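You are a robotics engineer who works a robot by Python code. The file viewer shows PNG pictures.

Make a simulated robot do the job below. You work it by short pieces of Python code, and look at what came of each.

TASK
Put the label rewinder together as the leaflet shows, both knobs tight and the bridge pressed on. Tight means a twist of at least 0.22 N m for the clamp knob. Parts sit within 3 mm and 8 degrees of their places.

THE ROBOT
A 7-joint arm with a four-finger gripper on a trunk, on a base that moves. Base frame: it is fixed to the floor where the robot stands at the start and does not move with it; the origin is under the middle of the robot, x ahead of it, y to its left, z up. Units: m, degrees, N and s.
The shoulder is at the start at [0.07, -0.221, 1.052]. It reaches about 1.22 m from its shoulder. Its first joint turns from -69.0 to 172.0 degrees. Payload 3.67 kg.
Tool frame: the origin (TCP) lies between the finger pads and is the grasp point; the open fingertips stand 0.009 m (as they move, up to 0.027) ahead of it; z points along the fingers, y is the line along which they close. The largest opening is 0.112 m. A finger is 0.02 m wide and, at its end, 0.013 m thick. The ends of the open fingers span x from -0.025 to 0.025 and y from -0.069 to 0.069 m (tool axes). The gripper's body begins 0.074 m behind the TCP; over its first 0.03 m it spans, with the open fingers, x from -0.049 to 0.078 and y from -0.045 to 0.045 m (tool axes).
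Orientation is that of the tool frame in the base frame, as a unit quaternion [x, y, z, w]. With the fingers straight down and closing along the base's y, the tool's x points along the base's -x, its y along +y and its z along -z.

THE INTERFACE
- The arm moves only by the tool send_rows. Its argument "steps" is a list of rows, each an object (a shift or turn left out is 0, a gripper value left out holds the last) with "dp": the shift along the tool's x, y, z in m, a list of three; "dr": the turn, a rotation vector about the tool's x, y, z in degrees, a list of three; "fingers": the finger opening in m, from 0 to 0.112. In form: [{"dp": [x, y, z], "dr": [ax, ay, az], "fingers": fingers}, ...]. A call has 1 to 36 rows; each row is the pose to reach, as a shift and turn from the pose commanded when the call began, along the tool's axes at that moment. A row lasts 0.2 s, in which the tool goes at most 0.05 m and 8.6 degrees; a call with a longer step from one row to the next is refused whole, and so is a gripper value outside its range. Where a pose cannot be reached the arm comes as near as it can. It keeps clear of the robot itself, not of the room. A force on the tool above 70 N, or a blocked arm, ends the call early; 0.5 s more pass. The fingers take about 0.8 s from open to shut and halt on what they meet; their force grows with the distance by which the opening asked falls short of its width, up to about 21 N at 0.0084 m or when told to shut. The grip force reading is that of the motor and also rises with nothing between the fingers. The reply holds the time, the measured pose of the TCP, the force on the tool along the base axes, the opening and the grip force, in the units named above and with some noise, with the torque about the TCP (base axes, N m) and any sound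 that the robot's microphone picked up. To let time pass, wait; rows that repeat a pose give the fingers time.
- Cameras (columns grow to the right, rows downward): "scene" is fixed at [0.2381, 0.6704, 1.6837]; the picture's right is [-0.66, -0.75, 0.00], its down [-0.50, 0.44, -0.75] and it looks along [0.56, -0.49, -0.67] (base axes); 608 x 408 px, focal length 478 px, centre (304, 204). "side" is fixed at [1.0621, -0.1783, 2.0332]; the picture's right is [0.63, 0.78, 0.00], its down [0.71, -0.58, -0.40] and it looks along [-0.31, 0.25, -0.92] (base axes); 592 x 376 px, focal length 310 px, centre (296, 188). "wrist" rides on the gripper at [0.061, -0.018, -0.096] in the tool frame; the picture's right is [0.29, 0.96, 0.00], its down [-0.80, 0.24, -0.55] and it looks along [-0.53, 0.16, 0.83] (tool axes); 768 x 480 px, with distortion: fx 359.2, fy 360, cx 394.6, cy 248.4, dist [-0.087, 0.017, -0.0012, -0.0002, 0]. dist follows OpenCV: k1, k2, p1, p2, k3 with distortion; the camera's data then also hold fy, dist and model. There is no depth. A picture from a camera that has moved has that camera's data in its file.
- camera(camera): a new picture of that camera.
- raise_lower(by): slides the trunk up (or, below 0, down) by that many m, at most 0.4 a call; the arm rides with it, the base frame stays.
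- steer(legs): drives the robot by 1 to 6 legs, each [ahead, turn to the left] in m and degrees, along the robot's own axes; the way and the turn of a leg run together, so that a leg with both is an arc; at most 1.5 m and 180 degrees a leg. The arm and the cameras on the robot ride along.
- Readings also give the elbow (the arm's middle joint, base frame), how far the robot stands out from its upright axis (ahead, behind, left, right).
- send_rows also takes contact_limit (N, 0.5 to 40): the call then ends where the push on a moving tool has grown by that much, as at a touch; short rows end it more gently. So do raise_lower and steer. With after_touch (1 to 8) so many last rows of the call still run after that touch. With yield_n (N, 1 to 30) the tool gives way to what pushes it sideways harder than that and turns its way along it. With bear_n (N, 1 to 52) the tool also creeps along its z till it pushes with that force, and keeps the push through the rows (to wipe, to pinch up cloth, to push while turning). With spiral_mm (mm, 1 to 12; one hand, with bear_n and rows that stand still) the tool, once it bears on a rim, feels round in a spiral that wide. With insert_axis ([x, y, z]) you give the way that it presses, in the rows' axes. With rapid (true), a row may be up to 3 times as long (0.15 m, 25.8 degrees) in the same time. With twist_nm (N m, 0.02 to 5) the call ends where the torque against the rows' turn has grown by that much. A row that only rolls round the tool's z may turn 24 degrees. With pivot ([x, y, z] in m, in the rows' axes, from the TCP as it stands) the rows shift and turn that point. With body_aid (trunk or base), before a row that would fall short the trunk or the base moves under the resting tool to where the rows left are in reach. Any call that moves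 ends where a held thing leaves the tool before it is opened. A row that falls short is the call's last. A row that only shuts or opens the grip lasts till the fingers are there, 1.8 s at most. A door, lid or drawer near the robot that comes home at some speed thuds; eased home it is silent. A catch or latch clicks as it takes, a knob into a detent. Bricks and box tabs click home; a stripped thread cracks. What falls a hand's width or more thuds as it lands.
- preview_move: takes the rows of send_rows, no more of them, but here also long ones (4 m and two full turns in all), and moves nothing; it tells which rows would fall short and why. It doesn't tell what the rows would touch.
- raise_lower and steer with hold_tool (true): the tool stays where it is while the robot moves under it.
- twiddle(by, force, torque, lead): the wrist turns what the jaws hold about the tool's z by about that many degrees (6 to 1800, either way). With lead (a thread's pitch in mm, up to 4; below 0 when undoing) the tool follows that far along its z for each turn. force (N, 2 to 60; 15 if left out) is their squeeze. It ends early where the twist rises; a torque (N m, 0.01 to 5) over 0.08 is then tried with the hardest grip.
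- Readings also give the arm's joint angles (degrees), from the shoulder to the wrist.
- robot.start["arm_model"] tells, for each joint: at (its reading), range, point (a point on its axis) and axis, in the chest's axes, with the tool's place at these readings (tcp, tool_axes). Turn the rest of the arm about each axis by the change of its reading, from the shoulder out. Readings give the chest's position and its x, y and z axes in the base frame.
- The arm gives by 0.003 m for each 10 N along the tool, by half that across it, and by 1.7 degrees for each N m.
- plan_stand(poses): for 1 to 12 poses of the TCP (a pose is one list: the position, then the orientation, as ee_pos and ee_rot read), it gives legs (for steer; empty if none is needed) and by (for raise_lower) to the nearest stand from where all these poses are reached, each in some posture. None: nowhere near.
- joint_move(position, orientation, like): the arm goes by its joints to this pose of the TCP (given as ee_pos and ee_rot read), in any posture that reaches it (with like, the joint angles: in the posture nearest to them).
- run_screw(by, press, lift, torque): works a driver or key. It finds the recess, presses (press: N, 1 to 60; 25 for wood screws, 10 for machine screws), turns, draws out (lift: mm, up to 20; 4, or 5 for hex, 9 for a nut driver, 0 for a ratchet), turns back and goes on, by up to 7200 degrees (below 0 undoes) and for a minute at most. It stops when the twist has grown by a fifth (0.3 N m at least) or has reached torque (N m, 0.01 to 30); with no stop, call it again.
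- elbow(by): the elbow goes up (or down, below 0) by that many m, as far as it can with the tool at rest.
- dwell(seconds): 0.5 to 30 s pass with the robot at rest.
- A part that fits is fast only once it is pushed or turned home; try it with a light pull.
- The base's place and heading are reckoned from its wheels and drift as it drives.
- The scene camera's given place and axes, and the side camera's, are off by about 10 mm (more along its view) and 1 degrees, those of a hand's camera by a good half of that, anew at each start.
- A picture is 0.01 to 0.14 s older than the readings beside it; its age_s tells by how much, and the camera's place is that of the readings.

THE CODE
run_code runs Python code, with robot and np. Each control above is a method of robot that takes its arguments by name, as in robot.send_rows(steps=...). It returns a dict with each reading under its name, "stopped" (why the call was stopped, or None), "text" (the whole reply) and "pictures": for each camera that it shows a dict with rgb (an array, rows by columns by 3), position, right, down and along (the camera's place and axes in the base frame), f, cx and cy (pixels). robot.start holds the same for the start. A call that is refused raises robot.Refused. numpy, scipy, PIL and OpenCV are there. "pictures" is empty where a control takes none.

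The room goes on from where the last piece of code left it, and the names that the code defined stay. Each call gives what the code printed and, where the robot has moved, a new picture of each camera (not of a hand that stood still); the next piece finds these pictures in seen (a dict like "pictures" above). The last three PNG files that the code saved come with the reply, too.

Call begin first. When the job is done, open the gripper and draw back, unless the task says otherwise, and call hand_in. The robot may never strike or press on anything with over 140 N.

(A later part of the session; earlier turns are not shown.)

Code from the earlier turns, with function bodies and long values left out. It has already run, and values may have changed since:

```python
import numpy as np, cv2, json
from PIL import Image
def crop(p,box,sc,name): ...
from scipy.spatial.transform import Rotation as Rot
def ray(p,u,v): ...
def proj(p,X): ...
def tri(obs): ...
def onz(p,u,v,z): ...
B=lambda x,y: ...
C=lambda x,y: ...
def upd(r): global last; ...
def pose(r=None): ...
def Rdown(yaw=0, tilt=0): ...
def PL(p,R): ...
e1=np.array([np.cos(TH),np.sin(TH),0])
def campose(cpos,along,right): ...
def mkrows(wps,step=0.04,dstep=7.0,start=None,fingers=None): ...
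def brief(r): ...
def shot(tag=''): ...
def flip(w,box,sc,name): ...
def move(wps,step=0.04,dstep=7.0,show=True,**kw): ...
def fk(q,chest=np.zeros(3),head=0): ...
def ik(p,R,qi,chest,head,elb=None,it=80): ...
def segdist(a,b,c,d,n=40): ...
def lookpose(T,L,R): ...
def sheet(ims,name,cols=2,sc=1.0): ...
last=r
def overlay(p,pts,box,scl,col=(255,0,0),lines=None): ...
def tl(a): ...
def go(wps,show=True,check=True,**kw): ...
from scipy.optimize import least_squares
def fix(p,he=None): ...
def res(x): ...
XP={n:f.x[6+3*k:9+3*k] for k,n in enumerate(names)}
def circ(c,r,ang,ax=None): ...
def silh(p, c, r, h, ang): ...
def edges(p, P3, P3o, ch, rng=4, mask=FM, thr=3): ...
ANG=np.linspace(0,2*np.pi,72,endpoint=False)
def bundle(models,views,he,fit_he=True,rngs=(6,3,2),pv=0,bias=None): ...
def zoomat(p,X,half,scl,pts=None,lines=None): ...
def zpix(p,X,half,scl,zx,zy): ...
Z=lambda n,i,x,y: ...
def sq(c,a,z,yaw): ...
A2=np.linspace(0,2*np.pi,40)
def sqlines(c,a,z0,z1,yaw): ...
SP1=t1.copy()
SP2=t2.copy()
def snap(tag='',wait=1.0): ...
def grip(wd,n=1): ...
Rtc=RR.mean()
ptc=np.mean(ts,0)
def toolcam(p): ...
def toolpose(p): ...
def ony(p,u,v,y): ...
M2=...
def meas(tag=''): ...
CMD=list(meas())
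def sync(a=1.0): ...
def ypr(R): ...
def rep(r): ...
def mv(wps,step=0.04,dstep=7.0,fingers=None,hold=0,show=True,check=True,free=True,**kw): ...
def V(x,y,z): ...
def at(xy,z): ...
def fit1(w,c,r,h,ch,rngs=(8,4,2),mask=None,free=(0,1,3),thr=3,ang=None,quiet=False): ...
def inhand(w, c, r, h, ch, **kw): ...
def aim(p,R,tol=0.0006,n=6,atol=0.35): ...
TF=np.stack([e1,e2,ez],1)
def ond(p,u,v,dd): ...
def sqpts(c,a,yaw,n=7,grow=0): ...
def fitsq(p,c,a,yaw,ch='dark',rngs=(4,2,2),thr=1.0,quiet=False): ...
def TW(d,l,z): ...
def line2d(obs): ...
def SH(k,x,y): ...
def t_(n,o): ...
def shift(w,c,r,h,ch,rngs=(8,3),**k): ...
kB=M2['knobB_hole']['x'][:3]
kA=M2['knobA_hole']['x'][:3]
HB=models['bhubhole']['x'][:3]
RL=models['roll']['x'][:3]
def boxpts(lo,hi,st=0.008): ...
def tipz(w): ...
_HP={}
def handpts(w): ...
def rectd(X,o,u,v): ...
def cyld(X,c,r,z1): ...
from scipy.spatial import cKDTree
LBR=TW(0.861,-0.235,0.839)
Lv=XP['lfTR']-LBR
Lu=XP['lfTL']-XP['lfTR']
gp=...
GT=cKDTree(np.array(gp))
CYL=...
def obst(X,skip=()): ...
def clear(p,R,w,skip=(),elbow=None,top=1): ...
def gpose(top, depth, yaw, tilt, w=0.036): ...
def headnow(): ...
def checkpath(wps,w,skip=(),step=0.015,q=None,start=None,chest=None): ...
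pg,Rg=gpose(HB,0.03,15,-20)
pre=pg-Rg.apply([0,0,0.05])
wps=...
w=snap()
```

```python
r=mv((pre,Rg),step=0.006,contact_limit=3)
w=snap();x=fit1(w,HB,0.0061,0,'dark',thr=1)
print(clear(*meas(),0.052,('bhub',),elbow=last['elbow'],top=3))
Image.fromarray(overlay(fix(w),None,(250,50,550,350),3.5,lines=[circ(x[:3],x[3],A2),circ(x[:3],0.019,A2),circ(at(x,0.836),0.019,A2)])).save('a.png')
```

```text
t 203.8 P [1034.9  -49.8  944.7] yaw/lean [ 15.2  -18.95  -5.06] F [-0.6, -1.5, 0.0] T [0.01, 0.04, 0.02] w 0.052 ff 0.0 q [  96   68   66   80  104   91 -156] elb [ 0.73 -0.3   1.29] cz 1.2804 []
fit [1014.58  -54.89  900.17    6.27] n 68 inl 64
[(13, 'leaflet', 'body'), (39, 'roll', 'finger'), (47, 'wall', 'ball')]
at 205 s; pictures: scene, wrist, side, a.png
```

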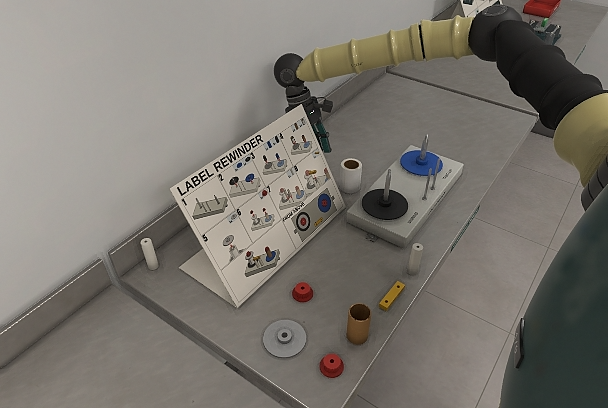

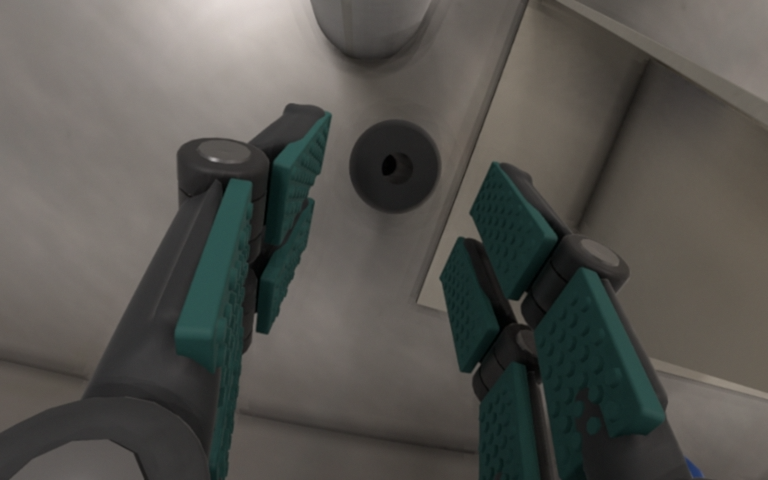

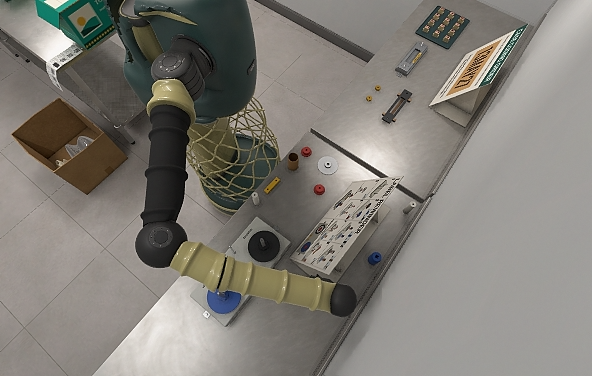

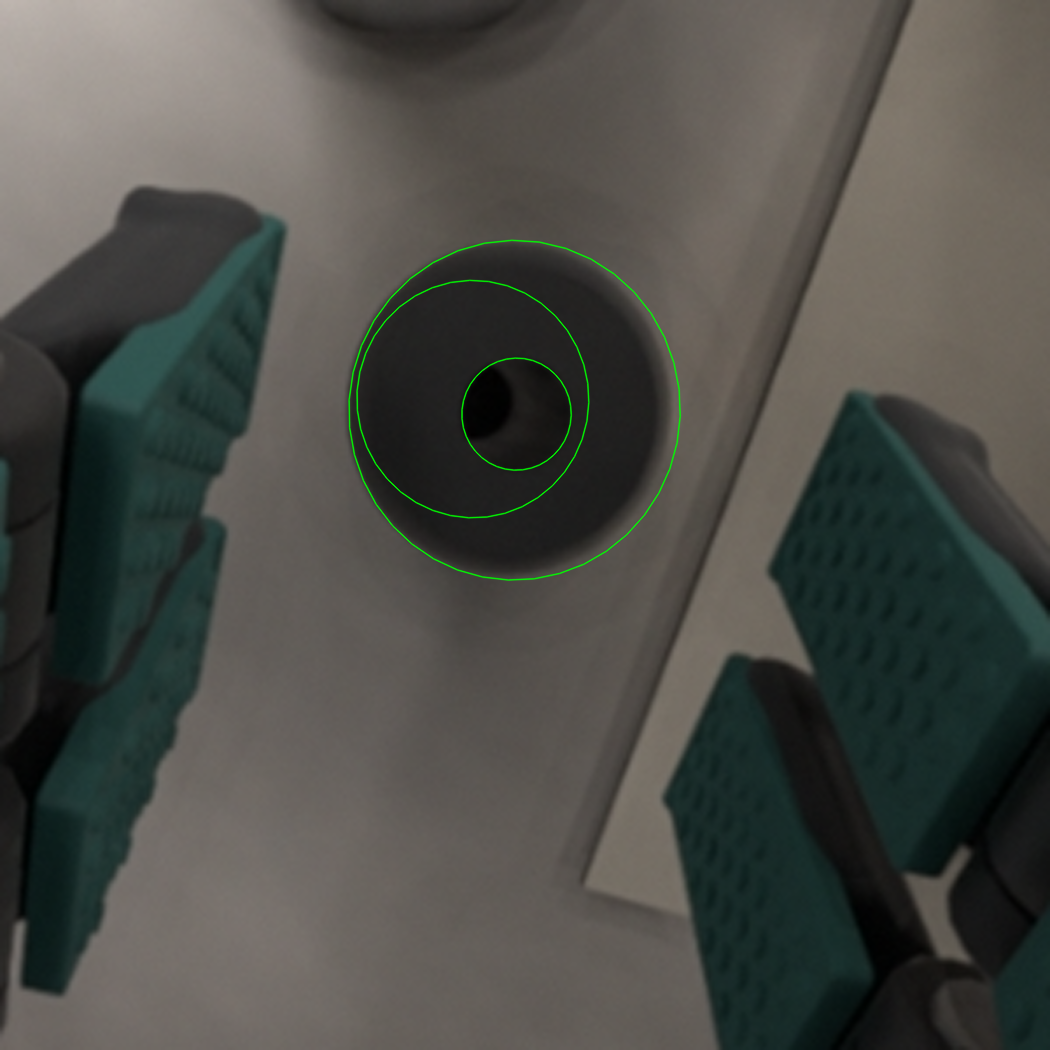

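```python
HBn=at(0.5*(x[:2]+HB[:2]),HB[2]);pg,Rg=gpose(HBn,0.03,15,-20)
r=mv((pg,Rg),step=0.005,contact_limit=3)
assert not r['stopped']
w0=snap();x=fit1(w0,HBn,0.0061,0,'dark',thr=1)
print(clear(*meas(),0.052,('bhub',),elbow=last['elbow'],top=3))
r=upd(robot.send_rows(steps=[{'fingers':f} for f in(0.046,0.042,0.038,0.034,0.0)]));pm,Rm=rep(r)
w1=snap();x1=fit1(w1,x[:3],0.0061,0,'dark',thr=1)
sheet([overlay(fix(w),None,(250,80,550,380),3,lines=[circ(x_[:3],x_[3],A2),circ(x_[:3]-[0,0,0.003],0.019,A2),circ(at(x_,0.836),0.019,A2)]) for w,x_ in((w0,x),(w1,x1))],'a.png')
```

```text
t 207.4 P [1016.9  -52.9  896.4] yaw/lean [ 15.1  -18.94  -5.06] F [1.4, 0.8, -0.1] T [0.01, 0.04, 0.01] w 0.052 ff 0.1 q [  94   69   65   82  104   87 -155] elb [ 0.73 -0.31  1.28] cz 1.2804 []
fit [1014.44  -54.99  900.17    6.25] n 65 inl 65
[(12, 'leaflet', 'forearm'), (19, 'roll', 'finger'), (24, 'table', 'finger')]
t 210.2 P [1018.4  -53.4  898.3] yaw/lean [ 15.03 -18.75  -5.29] F [-0.5, 0.0, 0.0] T [0.0, -0.02, -0.01] w 0.0384 ff 20.4 q [  94   69   65   82  103   86 -155] elb [ 0.73 -0.3   1.28] cz 1.2804 ['mean force: [-0.09, 0.09, 0.36]']
fit [1016.12  -54.15  900.17    6.37] n 59 inl 59
at 211 s; pictures: scene, wrist, side, a.png
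```

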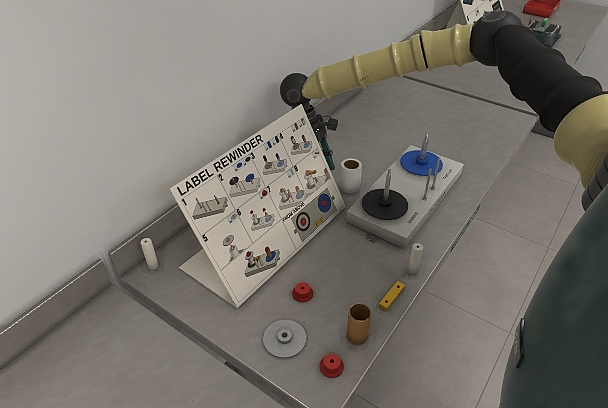

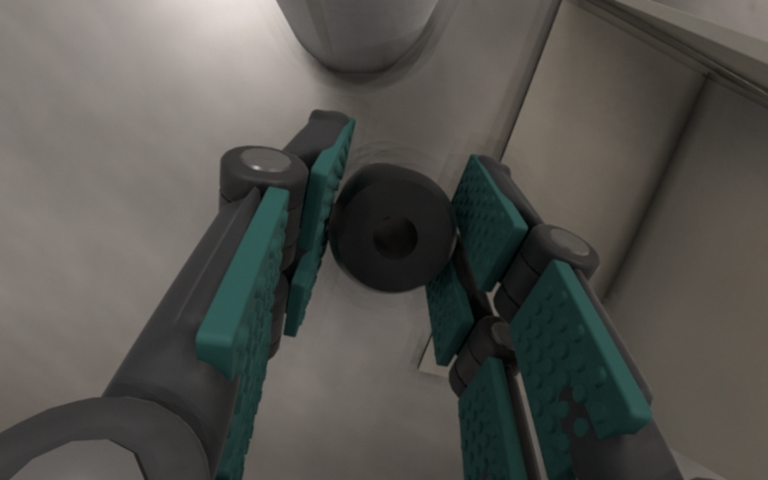

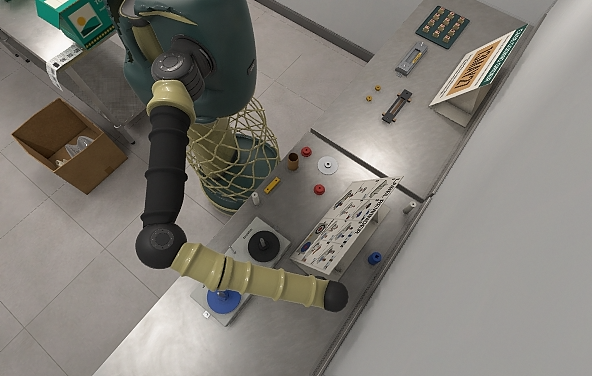

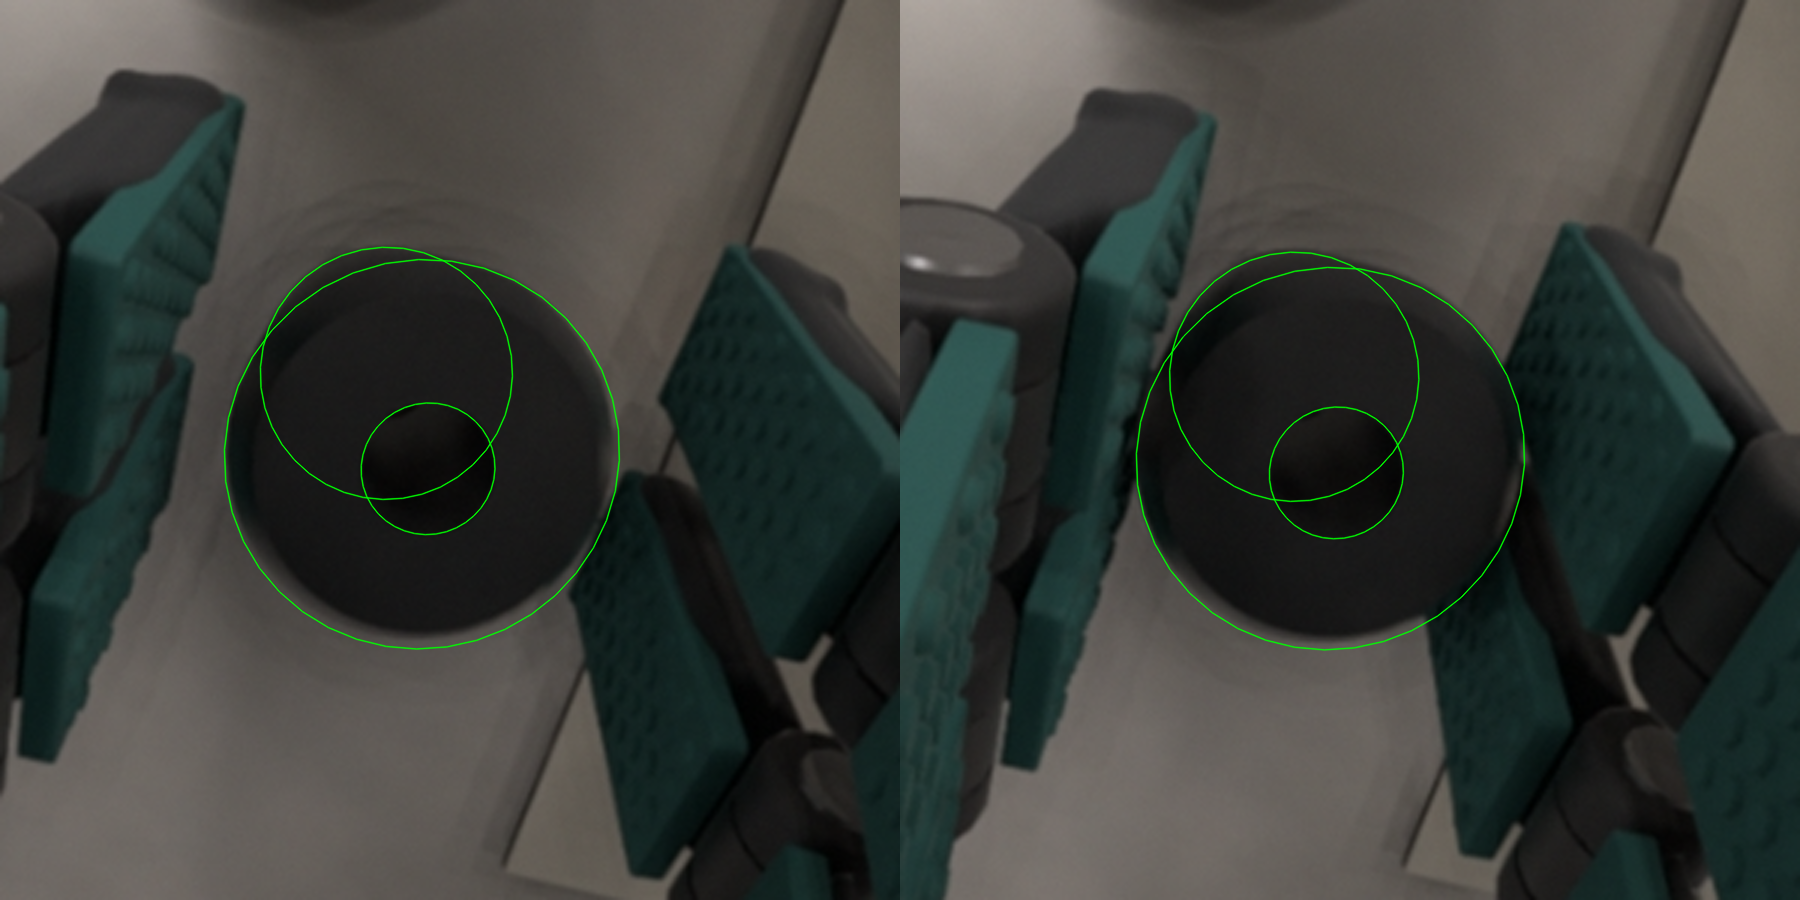

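```python
def relcam(w,R):
    # the picture's camera in a frame with world axes and origin at the TCP, for tool orientation R
    q=dict(w);q['position']=R.apply(ptc);q['right'],q['down'],q['along']=(R*Rtc).as_matrix().T;return q
c0=x1[:3]-toolpose(w1)[0]
h1=fit1(relcam(w1,Rg),c0,0.00625,0,'dark',thr=1,free=(0,1,2));print(x[:3]-toolpose(w0)[0])
r=mv((pre,Rg),step=0.006,contact_limit=4)
mv([(pre+TW(0,-0.05,0.04),Rg),(TW(0.97,-0.38,1.1),Rg)],step=0.02,hold=1)
w2=snap();h2=fit1(relcam(w2,Rg),h1[:3],0.00625,0,'dark',thr=1,free=(0,1,2))
q=fix(relcam(w2,Rg))
Image.fromarray(overlay(q,None,(250,80,550,380),3.5,lines=[circ(h2[:3],h2[3],A2),circ(h2[:3]-[0,0,0.004],0.019,A2),circ(h2[:3]-[0,0,0.064],0.019,A2)])).save('a.png')
```

```text
fit [-2.56 -1.09  3.71  6.25] n 59 inl 59
[-0.0025 -0.0019  0.0034]
t 213.7 P [1036.   -50.7  944.8] yaw/lean [ 14.98 -18.63  -5.23] F [0.4, -1.1, -0.4] T [-0.02, 0.01, 0.01] w 0.0384 ff 20.6 q [  97   68   65   80  104   91 -156] elb [ 0.73 -0.3   1.29] cz 1.2804 []
t 217.1 P [1032.  -151.6 1101.3] yaw/lean [ 14.96 -18.98  -5.31] F [-0.2, 0.2, -0.5] T [0.03, 0.0, -0.01] w 0.0384 ff 20.4 q [ 108   77   71   82  100  108 -159] elb [ 0.68 -0.36  1.32] cz 1.2884 []
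fit [-2.44 -0.88  3.15  6.25] n 45 inl 39
at 218 s; pictures: scene, wrist, side, a.png
```

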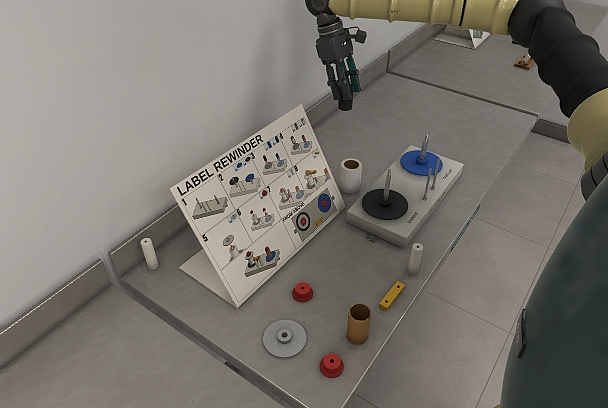

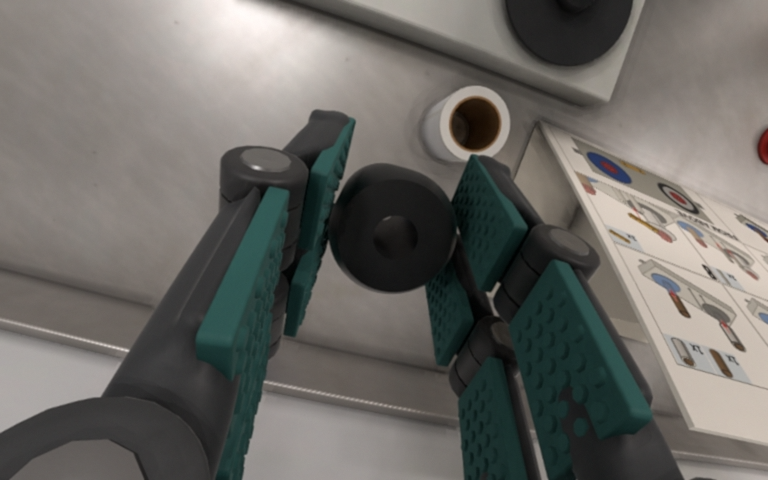

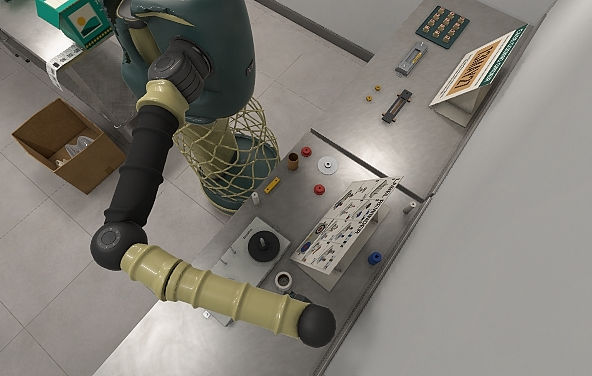

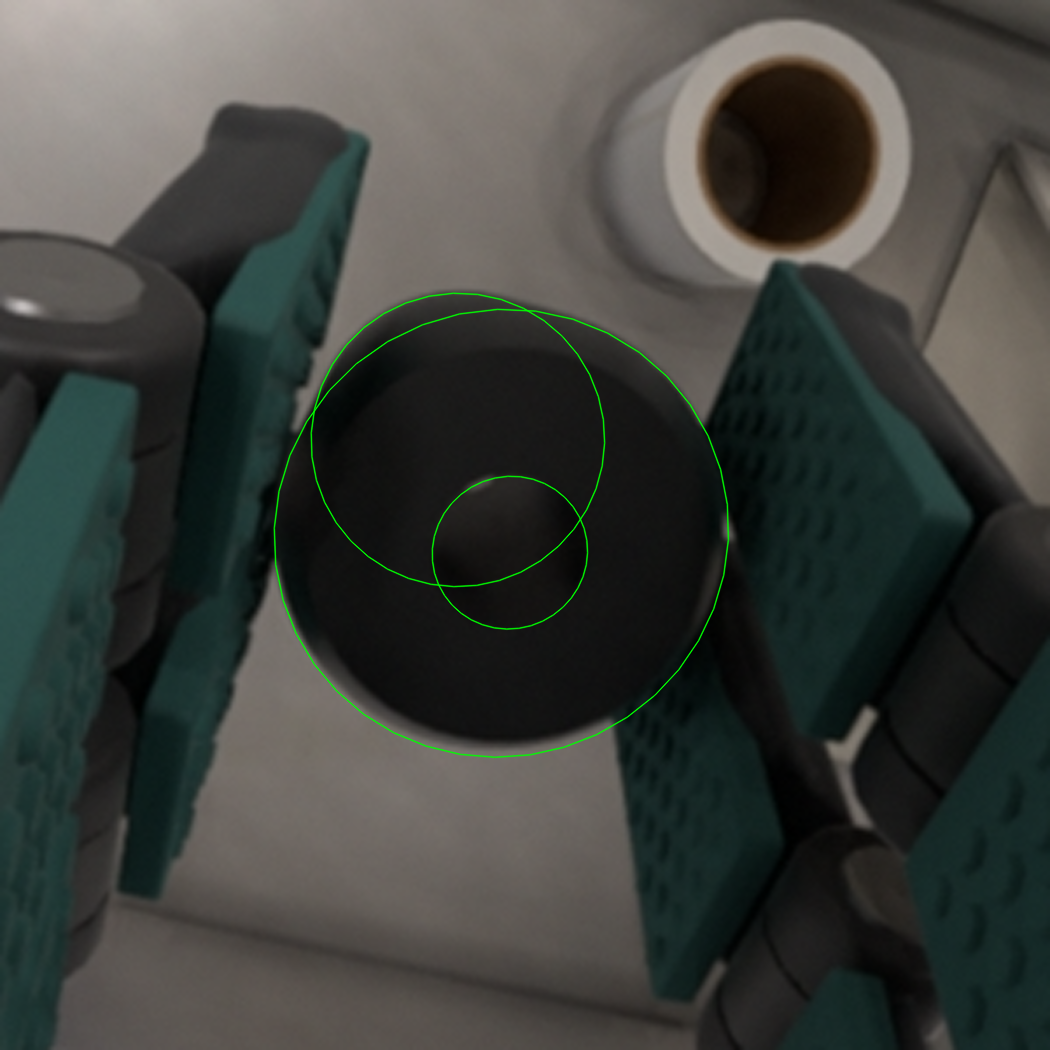

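```python
hoff=0.5*(h1[:3]+h2[:3])
tp=SP1-hoff
wps=[(at(tp,1.1),Rg),(at(tp,1.06),Rg)];checkpath(wps+[(at(tp,0.956),Rg)],0.038,('bhub','sp1'))
mv(wps,step=0.03,hold=2)
w=snap();pm,Rm=toolpose(w)
x=fit1(w,at(SP1,0.8834),0.0597,0.003,'dark');print('spindle - hub axis',(x[:2]-(pm+hoff)[:2])*1000,'cmd-meas',(CMD[0]-pm)*1000)
```

```text
seg [ 0.763 -0.263  1.1  ] min 87 ('wall', 'ball') end [(125, 'pin1', 'finger'), (153, 'pin2', 'finger'), (175, 'roll', 'finger')] q [ 110.   91.   73.  120.  105.  107. -134.] elb [ 0.59 -0.46  1.29] 0.0
seg [ 0.763 -0.263  1.06 ] min 92 ('pin1', 'finger') end [(92, 'pin1', 'finger'), (128, 'pin2', 'finger'), (142, 'roll', 'finger')] q [ 108.   91.   70.  120.  103.  103. -135.] elb [ 0.59 -0.46  1.28] 0.0
seg [ 0.763 -0.263  0.956] min 38 ('fl1', 'finger') end [(38, 'fl1', 'finger'), (63, 'pin1', 'finger'), (83, 'table', 'finger')] q [ 101.   89.   64.  118.   97.   91. -137.] elb [ 0.61 -0.45  1.28] 0.0
t 221.6 P [ 801.1  -82.9 1060.6] yaw/lean [ 14.95 -18.92  -5.21] F [-0.4, -0.2, -0.9] T [-0.05, 0.0, 0.02] w 0.0384 ff 20.1 q [ 110   92   68  119  102  104 -136] elb [ 0.58 -0.45  1.28] cz 1.2865 ['mean force: [0.2, 0.18, -0.95]']
fit [802.07 -84.6  883.4   60.85] n 30 inl 26
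spindle - hub axis [ 3.8391 -0.7137] cmd-meas [ 1.3258 -1.4209 -0.7718]
at 223 s; pictures: scene, wrist, side
```

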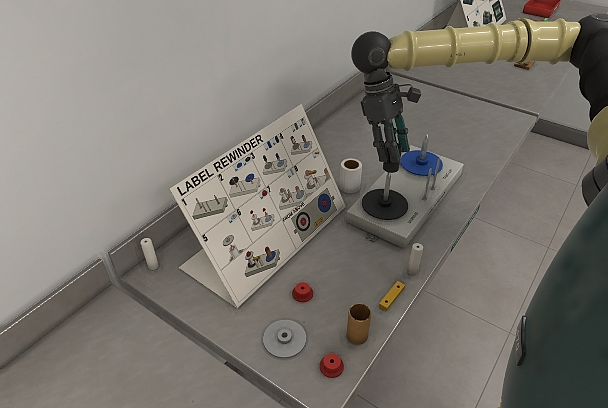

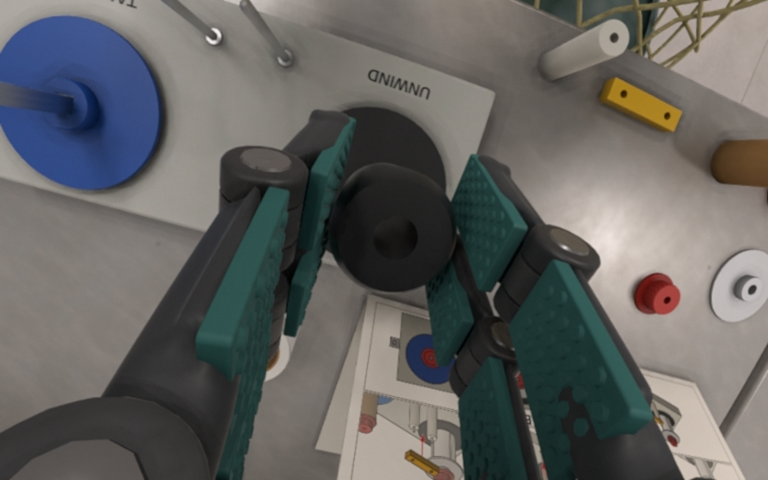

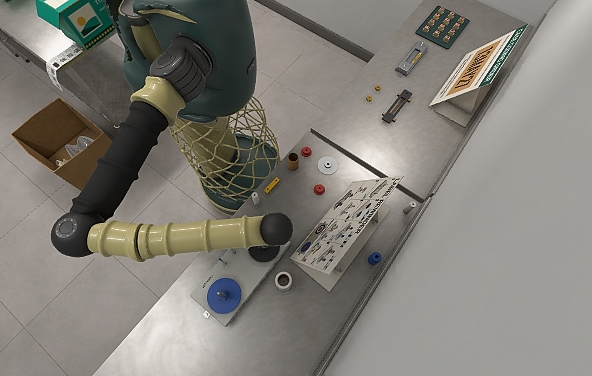

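```python
SP1=at((0.8002,-0.0859),0.9914);SP2=at((0.8528,-0.2990),0.9776)
LM={'fl1':(at(SP1,0.8834),0.0597,0.003,'dark'),'fl2':(at(SP2,0.8834),0.0597,0.003,'blue')}
for k in('grey_hole','knobB_hole','knobA_hole','roller1_hole','brA','brB'):LM[k]=(M2[k]['x'][:3],M2[k]['x'][3],0,'dark')
LM['roll']=(RL,0.021,0,'brown')
def fmask(w):
    a=w['rgb'].astype(int);teal=(a[...,1]-a[...,0]>14)&(a[...,2]-a[...,0]>8)&(a[...,1]-a[...,2]>-6)
    return (~cv2.dilate(teal.astype(np.uint8),np.ones((9,9),np.uint8)).astype(bool)).astype(np.uint8)
def localize(w,names,show=None,rngs=(6,3,2)):
    p0,R0=toolpose(w);z=np.zeros(6);mask=fmask(w)
    def cam(z):
        R=Rot.from_rotvec(z[3:])*R0;q=relcam(w,R);q['position']=q['position']+p0+z[:3];return fix(q)
    for rng in rngs:
        p=cam(z);D=[]
        for n in names:
            c,r,h,ch=LM[n];ang=ANG if r>0.015 else ANG[::3]
            if (c-p['position'])@p['along']<0.02:continue
            e,nn,ok=edges(p,silh(p,c,r,h,ang),silh(p,c,r+1e-4,h,ang),ch,rng,mask=mask,thr=5)
            if ok.sum()>6:D.append((n,ang[ok],e[ok],nn[ok]))
        def res(z):
            p=cam(z);return np.concatenate([((proj(p,silh(p,LM[n][0],LM[n][1],LM[n][2],a))-e)*nn).sum(1) for n,a,e,nn in D]+[z[:3]/0.0015*0.6,z[3:]/0.003*0.6])
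        f=least_squares(res,z,loss='soft_l1',f_scale=0.4,x_scale=0.001);z=f.x
    j=0;o=[]
    for n,a,e,nn in D:o.append((n,len(a),round(float(np.median(abs(f.fun[j:j+len(a)]))),2)));j+=len(a)
    P_,R_=p0+z[:3],Rot.from_rotvec(z[3:])*R0
    print('loc',np.round(P_*1000,1),ypr(R_),'corr',np.round(z[:3]*1000,1),np.round(np.degrees(z[3:]),2),o)
    return P_,R_
P_,R_=localize(w,['fl1','fl2','grey_hole','knobB_hole','roller1_hole','brA','brB'])
hb=P_+(R_*Rg.inv()).apply(hoff-[0,0,0.064]);print('hub bottom - spindle',(hb-SP1)*1000,'CMD',CMD[0]*1000,ypr(CMD[1]))
```

```text
loc [ 799.8  -83.9 1061. ] [ 14.96 -18.8   -5.31] corr [-0.9 -1.  -0. ] [-0.09 -0.13  0.05] [('fl1', 27, 0.14), ('fl2', 60, 0.12), ('grey_hole', 24, 0.26), ('knobB_hole', 24, 0.21), ('roller1_hole', 24, 0.37), ('brA', 24, 0.13), ('brB', 24, 0.17)]
hub bottom - spindle [-2.7551  0.7608  8.9877] CMD [ 802.055   -84.3229 1060.2002] [ 14.98 -18.93  -5.12]
at 223 s; pictures: none, as the robot has not moved
```

```python
def rel(dp,R=None,step=0.01,hold=1,show=False,**kw):
    return mv((CMD[0]+np.array(dp,float),CMD[1] if R is None else R),step=step,hold=hold,show=show,check=False,free=False,**kw)
NM=['fl1','fl2','grey_hole','knobB_hole','roller1_hole','brA','brB']
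CMD[0],CMD[1]=P_.copy(),R_
for i in range(3):
    mv((at(tp,1.058),Rg),hold=1,show=False,check=False,free=False)
    w=snap(wait=0.5);P_,R_=localize(w,NM);hb=P_+(R_*Rg.inv()).apply(hoff-[0,0,0.064]);print('  hub bottom - spindle',(hb-SP1)*1000,'ee',np.array(last['ee_pos'])*1000)
```

```text
loc [ 802.5  -85.1 1058.2] [ 14.97 -18.79  -5.32] corr [-0.9 -1.3  2.7] [-0.12 -0.17  0.01] [('fl1', 27, 0.1), ('fl2', 60, 0.14), ('grey_hole', 24, 0.22), ('knobB_hole', 24, 0.19), ('roller1_hole', 24, 0.29), ('brA', 24, 0.11), ('brB', 24, 0.2)]
  hub bottom - spindle [-0.0327 -0.4594  6.2001] ee [ 803.4  -86.4 1057.7]
loc [ 802.3  -85.2 1058.4] [ 15.13 -19.17  -4.97] corr [-1.9 -1.1  0.1] [-0.02 -0.23 -0.02] [('fl1', 28, 0.15), ('fl2', 58, 0.16), ('grey_hole', 24, 0.21), ('knobB_hole', 24, 0.2), ('roller1_hole', 24, 0.26), ('brA', 24, 0.15), ('brB', 24, 0.21)]
  hub bottom - spindle [-0.6869 -0.1587  6.4785] ee [ 803.2  -86.4 1058. ]
loc [ 802.3  -85.2 1058.4] [ 15.13 -19.18  -4.97] corr [-1.8 -1.1  0.1] [-0.02 -0.22 -0.01] [('fl1', 28, 0.15), ('fl2', 58, 0.17), ('grey_hole', 24, 0.21), ('knobB_hole', 24, 0.19), ('roller1_hole', 24, 0.27), ('brA', 24, 0.13), ('brB', 24, 0.22)]
  hub bottom - spindle [-0.6666 -0.1536  6.4637] ee [ 803.2  -86.4 1058. ]
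at 226 s; pictures: scene, wrist, side
```

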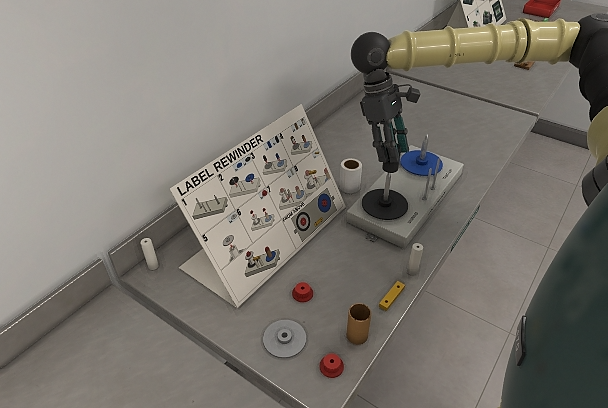

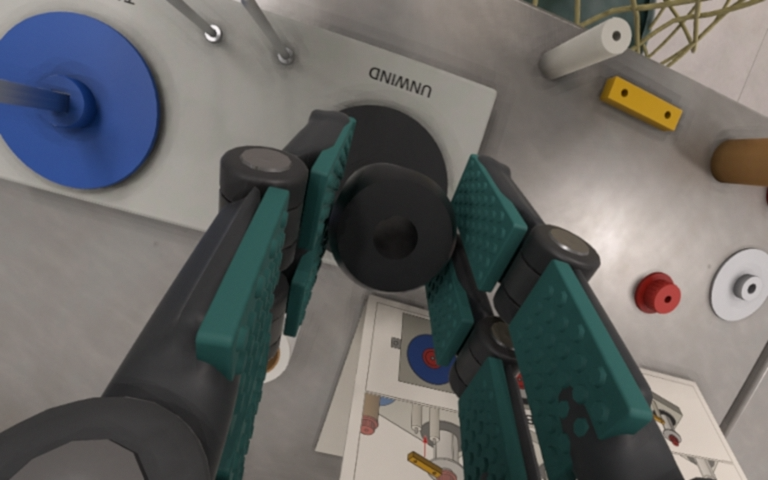

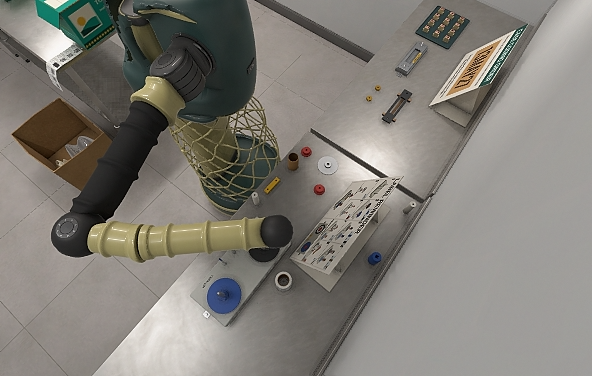

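```python
def line(p,step=0.004,limit=6,R=None,**kw):
    # straight guarded move; keeps the commanded pose on the line if stopped
    p0,R0=CMD[0].copy(),CMD[1];R=R0 if R is None else R;p=np.array(p,float)
    rows=mkrows([(p,R)],step,7,start=(p0,R0))
    r=upd(robot.send_rows(steps=rows,contact_limit=limit,**kw));pm,Rm=rep(r)
    if r['stopped']:
        pm=0.5*(pm+np.array(r['ee_pos']));t=np.clip((pm-p0)@(p-p0)/((p-p0)@(p-p0)),0,1)
        CMD[0]=p0+t*(p-p0);CMD[1]=R0*Rot.from_rotvec(t*(R0.inv()*R).as_rotvec())
    else: CMD[0],CMD[1]=p,R
    return r
def force(t=0.6):
    r=upd(robot.dwell(seconds=t));print('mean F',r.get('mean force'),'T',r['wrist_torque']);return np.array(r['mean force'])
tp=tp+V(0.0004,0.0002,0)
r=line(at(tp,1.0),0.003,6)
force()
```

```text
t 229.8 P [804.4 -84.7 998.5] yaw/lean [ 15.07 -19.53  -4.85] F [-2.7, -0.8, 0.4] T [-0.05, 0.14, -0.03] w 0.0384 ff 20.3 q [ 107   91   64  117   99   97 -138] elb [ 0.59 -0.44  1.28] cz 1.2872 []
mean F [-3.86, -1.42, -0.07] T [-0.03, 0.08, 0.02]
at 230 s; pictures: scene, wrist, side
```

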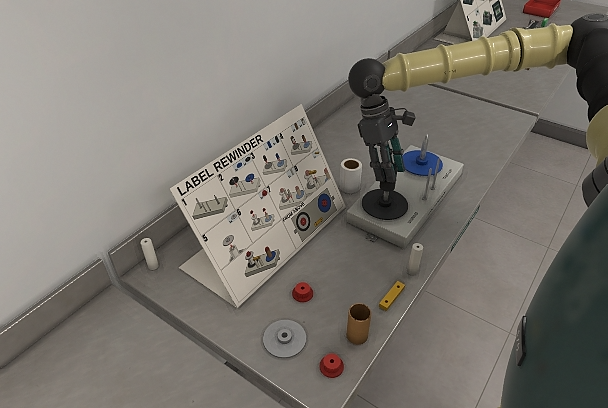

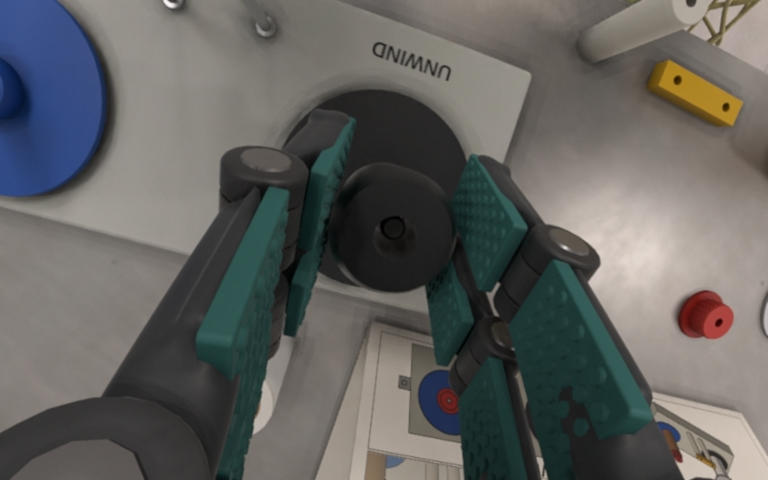

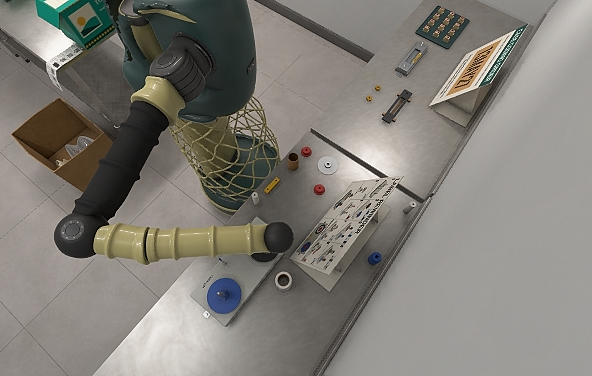

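```python
tp=tp+V(-0.001,-0.0004,0)
r=line(at(tp,0.966),0.004,8)
if not r['stopped']:
    r=line(at(tp,0.951),0.002,6);force()
    if CMD[0][2]<0.960:
        r=grip(0.056,2)
        mv((at(tp,1.09),Rg),step=0.03,hold=1)
        w=snap();fit1(w,at(SP1,0.96),0.019,0.06,'dark')
```

```text
t 232.7 P [804.4 -84.  966.2] yaw/lean [ 15.2  -19.24  -4.85] F [-0.3, 0.1, -0.8] T [0.05, -0.03, 0.0] w 0.0384 ff 20.3 q [ 105   90   61  117   97   93 -139] elb [ 0.59 -0.44  1.28] cz 1.2872 []
t 234.6 P [803.6 -83.5 957.1] yaw/lean [ 15.13 -19.43  -4.92] F [-1.2, 1.4, 1.7] T [-0.07, 0.03, 0.03] w 0.0384 ff 19.8 q [ 105   90   60  117   97   92 -139] elb [ 0.59 -0.44  1.28] cz 1.2872 ["stopped in row 7: the force on the tool changed by as much as was asked; the commanded pose now lies on the row's line, as far along as the tool got"]
mean F [-0.41, 0.46, 1.62] T [-0.04, -0.04, 0.03]
t 237.5 P [ 803.3  -85.6 1088.6] yaw/lean [ 15.14 -19.32  -4.99] F [0.2, -0.7, 0.7] T [0.02, 0.04, -0.04] w 0.0556 ff 0.0 q [ 114   92   68  118  104  107 -136] elb [ 0.58 -0.45  1.28] cz 1.2867 []
fit [800.26 -85.31 960.    17.1 ] n 69 inl 68
at 239 s; pictures: scene, wrist, side
```

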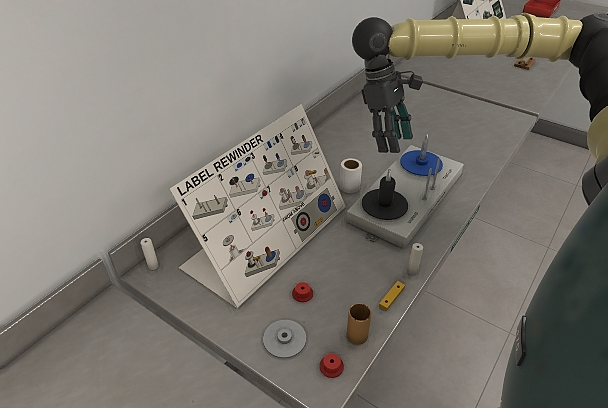

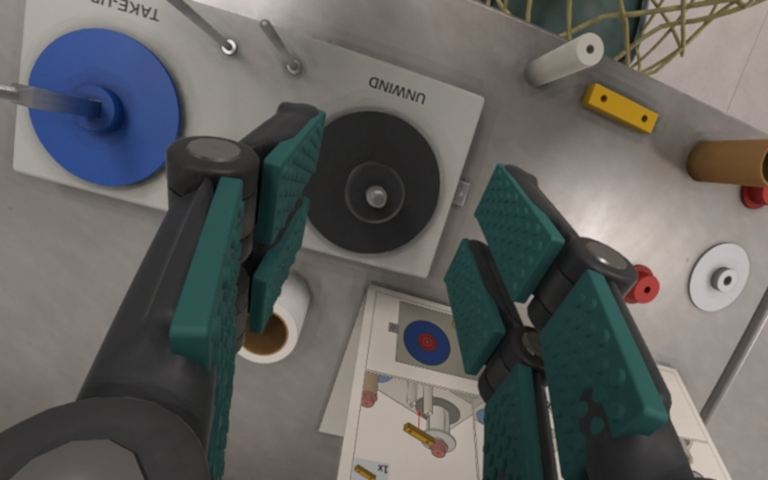

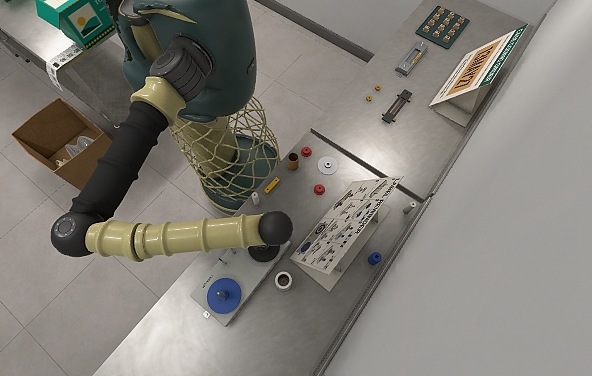

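```python
del CYL['bhub'];CYL['hub1']=(SP1,0.019,0.961)
UH=at(TW(1.1145,-0.040,0),0.900)
mv((TW(0.9,-0.36,1.12),Rdown(5)),step=0.04,fingers=0.052)
r=upd(robot.raise_lower(by=0.10));rep(r);print(r['trunk travel left (down, up)']);sync()
for tilt in(4,6,8):
    pg,Rg=gpose(UH,0.03,13.3,tilt)
    wps=[(TW(1.05,-0.36,1.1),Rg),(TW(1.102,-0.33,0.945),Rg),(TW(1.102,-0.04,0.945),Rg),(pg+V(0,0,0.04),Rg),(pg,Rg)]
    print(tilt);checkpath(wps,0.052)
```

```text
t 240.7 P [ 960.  -147.7 1122.1] yaw/lean [ 4.91 -0.21 -0.01] F [0.0, 0.0, 0.6] T [-0.07, -0.01, -0.01] w 0.0516 ff 0.1 q [ 118   91   69  106   91   98 -141] elb [ 0.59 -0.44  1.29] cz 1.2876 []
t 242.5 P [ 959.7 -145.5 1221.7] yaw/lean [ 4.74 -0.29 -0.01] F [-0.1, -1.2, 0.3] T [-0.02, 0.04, 0.0] w 0.0516 ff 0.0 q [ 118   91   69  105   91   97 -141] elb [ 0.58 -0.44  1.38] cz 1.3871 []
[-0.835, 0.005]
4
seg [ 1.05 -0.36  1.1 ] min 72 ('wall', 'box') end [(72, 'wall', 'box'), (78, 'leaflet', 'link'), (175, 'gusset', 'finger')] q [ 107.   77.   62.   84.   94.   75. -157.] elb [ 0.69 -0.37  1.41] 0.0
seg [ 1.102 -0.33   0.945] min 20 ('wall', 'box') end [(20, 'wall', 'box'), (27, 'lip', 'finger'), (74, 'leaflet', 'body')] q [  92.   65.   59.   71.  100.   59. -159.] elb [ 0.75 -0.28  1.38] 0.0
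seg [ 1.102 -0.04   0.945] min 15 ('leaflet', 'cam') end [(15, 'leaflet', 'cam'), (20, 'wall', 'box'), (27, 'lip', 'finger')] q [  93.   48.   59.   79.   95.   59. -133.] elb [ 0.81 -0.14  1.39] 0.0
seg [ 1.114 -0.04   0.937] min 8 ('wall', 'box') end [(8, 'wall', 'box'), (14, 'lip', 'finger'), (30, 'leaflet', 'cam')] q [  92.   47.   59.   76.   96.   59. -135.] elb [ 0.82 -0.13  1.38] 0.0
seg [ 1.114 -0.04   0.897] min 8 ('wall', 'box') end [(8, 'wall', 'box'), (14, 'lip', 'finger'), (17, 'leaflet', 'forearm')] q [  88.   45.   59.   74.   95.   56. -135.] elb [ 0.82 -0.12  1.36] 0.0
6
seg [ 1.05 -0.36  1.1 ] min 74 ('wall', 'box') end [(74, 'wall', 'box'), (77, 'leaflet', 'link'), (175, 'gusset', 'finger')] q [ 107.   77.   62.   86.   92.   73. -156.] elb [ 0.68 -0.37  1.41] 0.0
seg [ 1.102 -0.33   0.945] min 22 ('wall', 'box') end [(22, 'wall', 'box'), (27, 'lip', 'finger'), (72, 'leaflet', 'body')] q [  92.   66.   59.   73.   98.   57. -158.] elb [ 0.75 -0.29  1.38] 0.0
seg [ 1.102 -0.04   0.945] min 13 ('leaflet', 'cam') end [(13, 'leaflet', 'cam'), (22, 'wall', 'box'), (27, 'lip', 'finger')] q [  93.   48.   59.   80.   92.   58. -131.] elb [ 0.81 -0.14  1.39] 0.0
seg [ 1.113 -0.04   0.937] min 11 ('wall', 'box') end [(11, 'wall', 'box'), (14, 'lip', 'finger'), (27, 'leaflet', 'cam')] q [  92.   47.   59.   78.   93.   57. -133.] elb [ 0.81 -0.13  1.38] 0.0
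seg [ 1.113 -0.04   0.897] min 11 ('wall', 'box') end [(11, 'wall', 'box'), (12, 'leaflet', 'forearm'), (14, 'lip', 'finger')] q [  89.   46.   59.   75.   93.   55. -133.] elb [ 0.82 -0.12  1.36] 0.0
8
seg [ 1.05 -0.36  1.1 ] min 77 ('leaflet', 'link') end [(77, 'leaflet', 'link'), (77, 'wall', 'box'), (175, 'gusset', 'finger')] q [ 107.   78.   61.   87.   91.   71. -155.] elb [ 0.68 -0.38  1.41] 0.0
seg [ 1.102 -0.33   0.945] min 25 ('wall', 'box') end [(25, 'wall', 'box'), (26, 'lip', 'finger'), (69, 'leaflet', 'body')] q [  93.   67.   58.   74.   96.   55. -157.] elb [ 0.74 -0.29  1.38] 0.0
seg [ 1.102 -0.04   0.945] min 12 ('leaflet', 'cam') end [(12, 'leaflet', 'cam'), (25, 'wall', 'box'), (26, 'lip', 'finger')] q [  93.   49.   58.   82.   90.   56. -129.] elb [ 0.81 -0.15  1.39] 0.0
seg [ 1.113 -0.04   0.937] min 14 ('lip', 'finger') end [(14, 'lip', 'finger'), (15, 'wall', 'box'), (25, 'leaflet', 'cam')] q [  92.   48.   59.   79.   91.   56. -131.] elb [ 0.81 -0.14  1.38] 0.0
seg [ 1.113 -0.04   0.897] min 8 ('leaflet', 'forearm') end [(8, 'leaflet', 'forearm'), (14, 'lip', 'finger'), (15, 'wall', 'box')] q [  89.   46.   58.   77.   90.   53. -131.] elb [ 0.82 -0.13  1.36] 0.0
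at 242 s; pictures: scene, wrist, side
```

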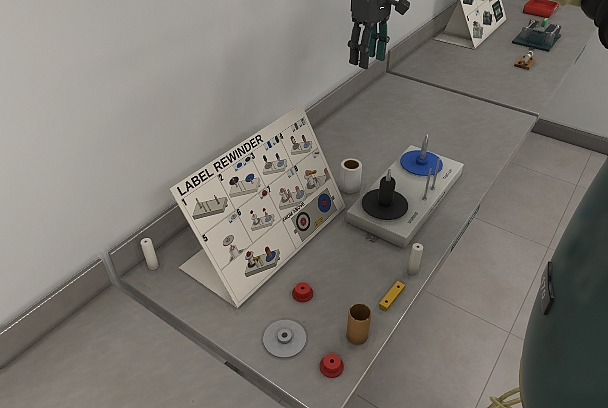

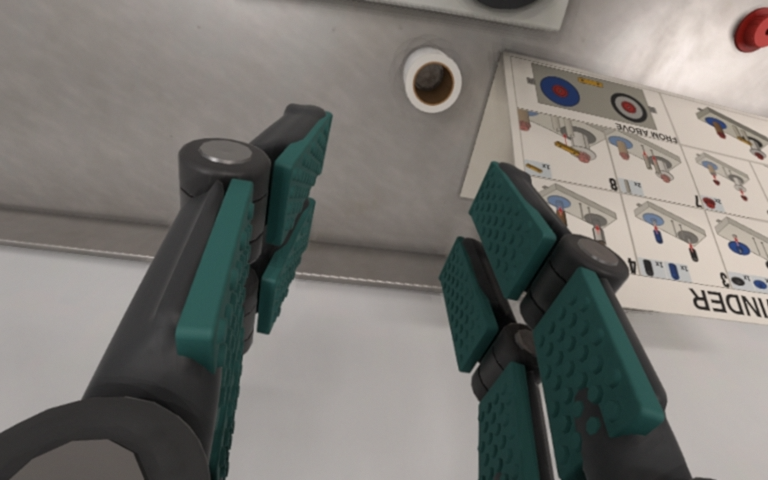

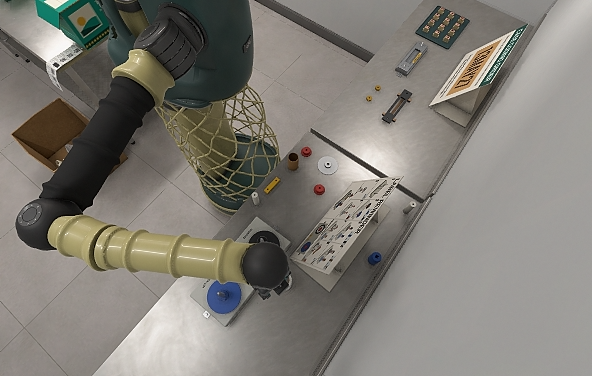

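```python
pg,Rg=gpose(UH,0.027,13.3,5)
mv([(TW(1.05,-0.36,1.1),Rg),(TW(1.095,-0.33,0.941),Rg)],step=0.025,hold=1)
r=upd(robot.elbow(by=0.08));rep(r)
wps=[(TW(1.104,-0.30,0.941),Rg),(TW(1.104,-0.04,0.941),Rg),(pg+V(0,0,0.04),Rg),(pg,Rg)]
checkpath(wps,0.052)
w=snap()
wf=fix(w)
print('lip top',[(onz(wf,u,v,0.912)@TF) for u,v in[(380,300)]])
```

```text
t 246.9 P [1140.7  -75.8  942.6] yaw/lean [13.41  5.01  1.43] F [0.9, -0.1, -0.4] T [0.02, 0.06, -0.02] w 0.0516 ff 0.0 q [  93   67   59   74   98   58 -158] elb [ 0.74 -0.29  1.38] cz 1.385 []
t 248.6 P [1139.2  -73.8  943.3] yaw/lean [13.53  4.99  1.52] F [-0.7, -0.6, -0.6] T [-0.02, 0.04, -0.03] w 0.0516 ff 0.0 q [ 109   58   28   73  116   46 -163] elb [ 0.77 -0.24  1.45] cz 1.3879 []
seg [ 1.104 -0.3    0.941] min 19 ('wall', 'box') end [(19, 'wall', 'box'), (24, 'lip', 'finger'), (62, 'leaflet', 'body')] q [ 107.   55.   29.   72.  117.   46. -161.] elb [ 0.78 -0.22  1.45] 0.0
seg [ 1.104 -0.04   0.941] min 18 ('gusset', 'cam') end [(18, 'leaflet', 'cam'), (19, 'wall', 'box'), (24, 'lip', 'finger')] q [ 106.   37.   30.   79.  116.   43. -139.] elb [ 0.82 -0.06  1.48] 0.0
seg [ 1.113 -0.04   0.94 ] min 10 ('wall', 'box') end [(10, 'wall', 'box'), (15, 'lip', 'finger'), (27, 'leaflet', 'cam')] q [ 105.   37.   31.   77.  117.   43. -140.] elb [ 0.82 -0.05  1.47] 0.0
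seg [ 1.113 -0.04   0.9  ] min 10 ('wall', 'box') end [(10, 'wall', 'box'), (14, 'lip', 'finger'), (26, 'leaflet', 'forearm')] q [ 102.   36.   31.   74.  117.   41. -140.] elb [ 0.82 -0.04  1.44] 0.0
lip top [array([ 1.1498, -0.3197,  0.912 ])]
at 250 s; pictures: scene, wrist, side
```

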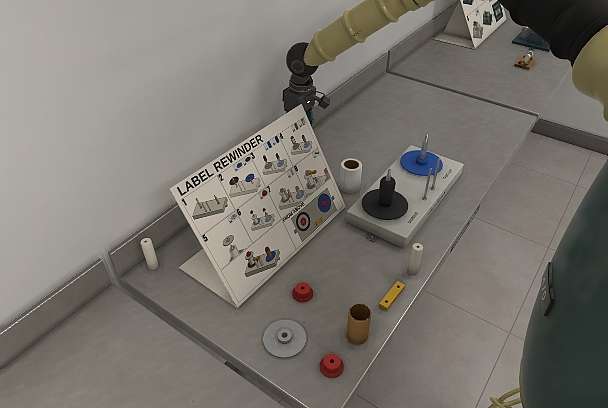

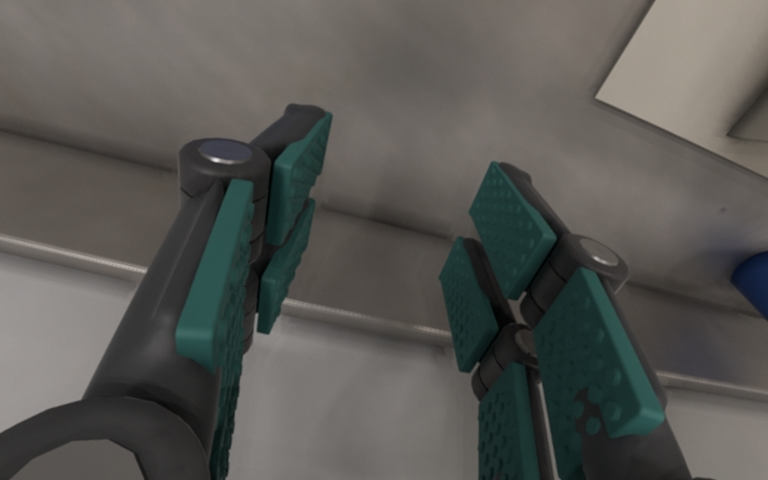

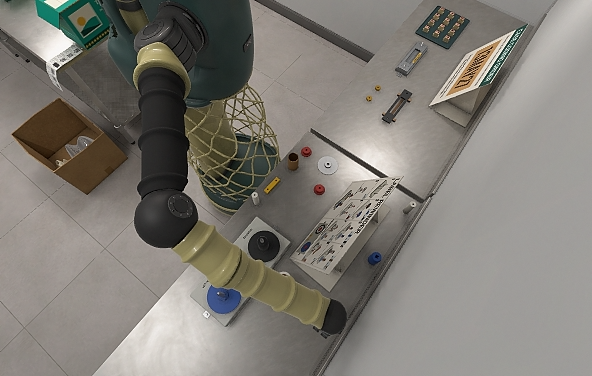

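```python
foot=onz(wf,380,223,0.836)@TF;print('foot',foot,'top',ond(wf,380,319,foot[0])@TF,'back',onz(wf,380,334,0.915)@TF)
r=line(TW(1.103,-0.30,0.941),0.008,3)
if not r['stopped']: r=line(TW(1.103,-0.17,0.941),0.008,3)
print(clear(*meas(),0.052,elbow=last['elbow'],top=4))
```

```text
foot [ 1.1608 -0.3205  0.836 ] top [ 1.1608 -0.3165  0.9136] back [ 1.17   -0.3139  0.915 ]
t 251.9 P [1145.   -43.9  941.6] yaw/lean [13.49  4.99  1.52] F [0.6, -0.2, 0.4] T [0.0, -0.01, 0.01] w 0.0516 ff 0.0 q [ 108   56   28   73  118   46 -162] elb [ 0.77 -0.22  1.45] cz 1.3871 []
t 257.5 P [1114.2   79.4  940.1] yaw/lean [13.37  5.07  1.42] F [-0.5, 0.7, 0.4] T [-0.02, -0.02, 0.01] w 0.0516 ff 0.0 q [ 108   47   28   78  116   43 -149] elb [ 0.8  -0.15  1.47] cz 1.3873 []
[(20, 'wall', 'box'), (21, 'leaflet', 'cam'), (24, 'lip', 'finger'), (26, 'gusset', 'cam')]
at 257 s; pictures: scene, wrist, side
```

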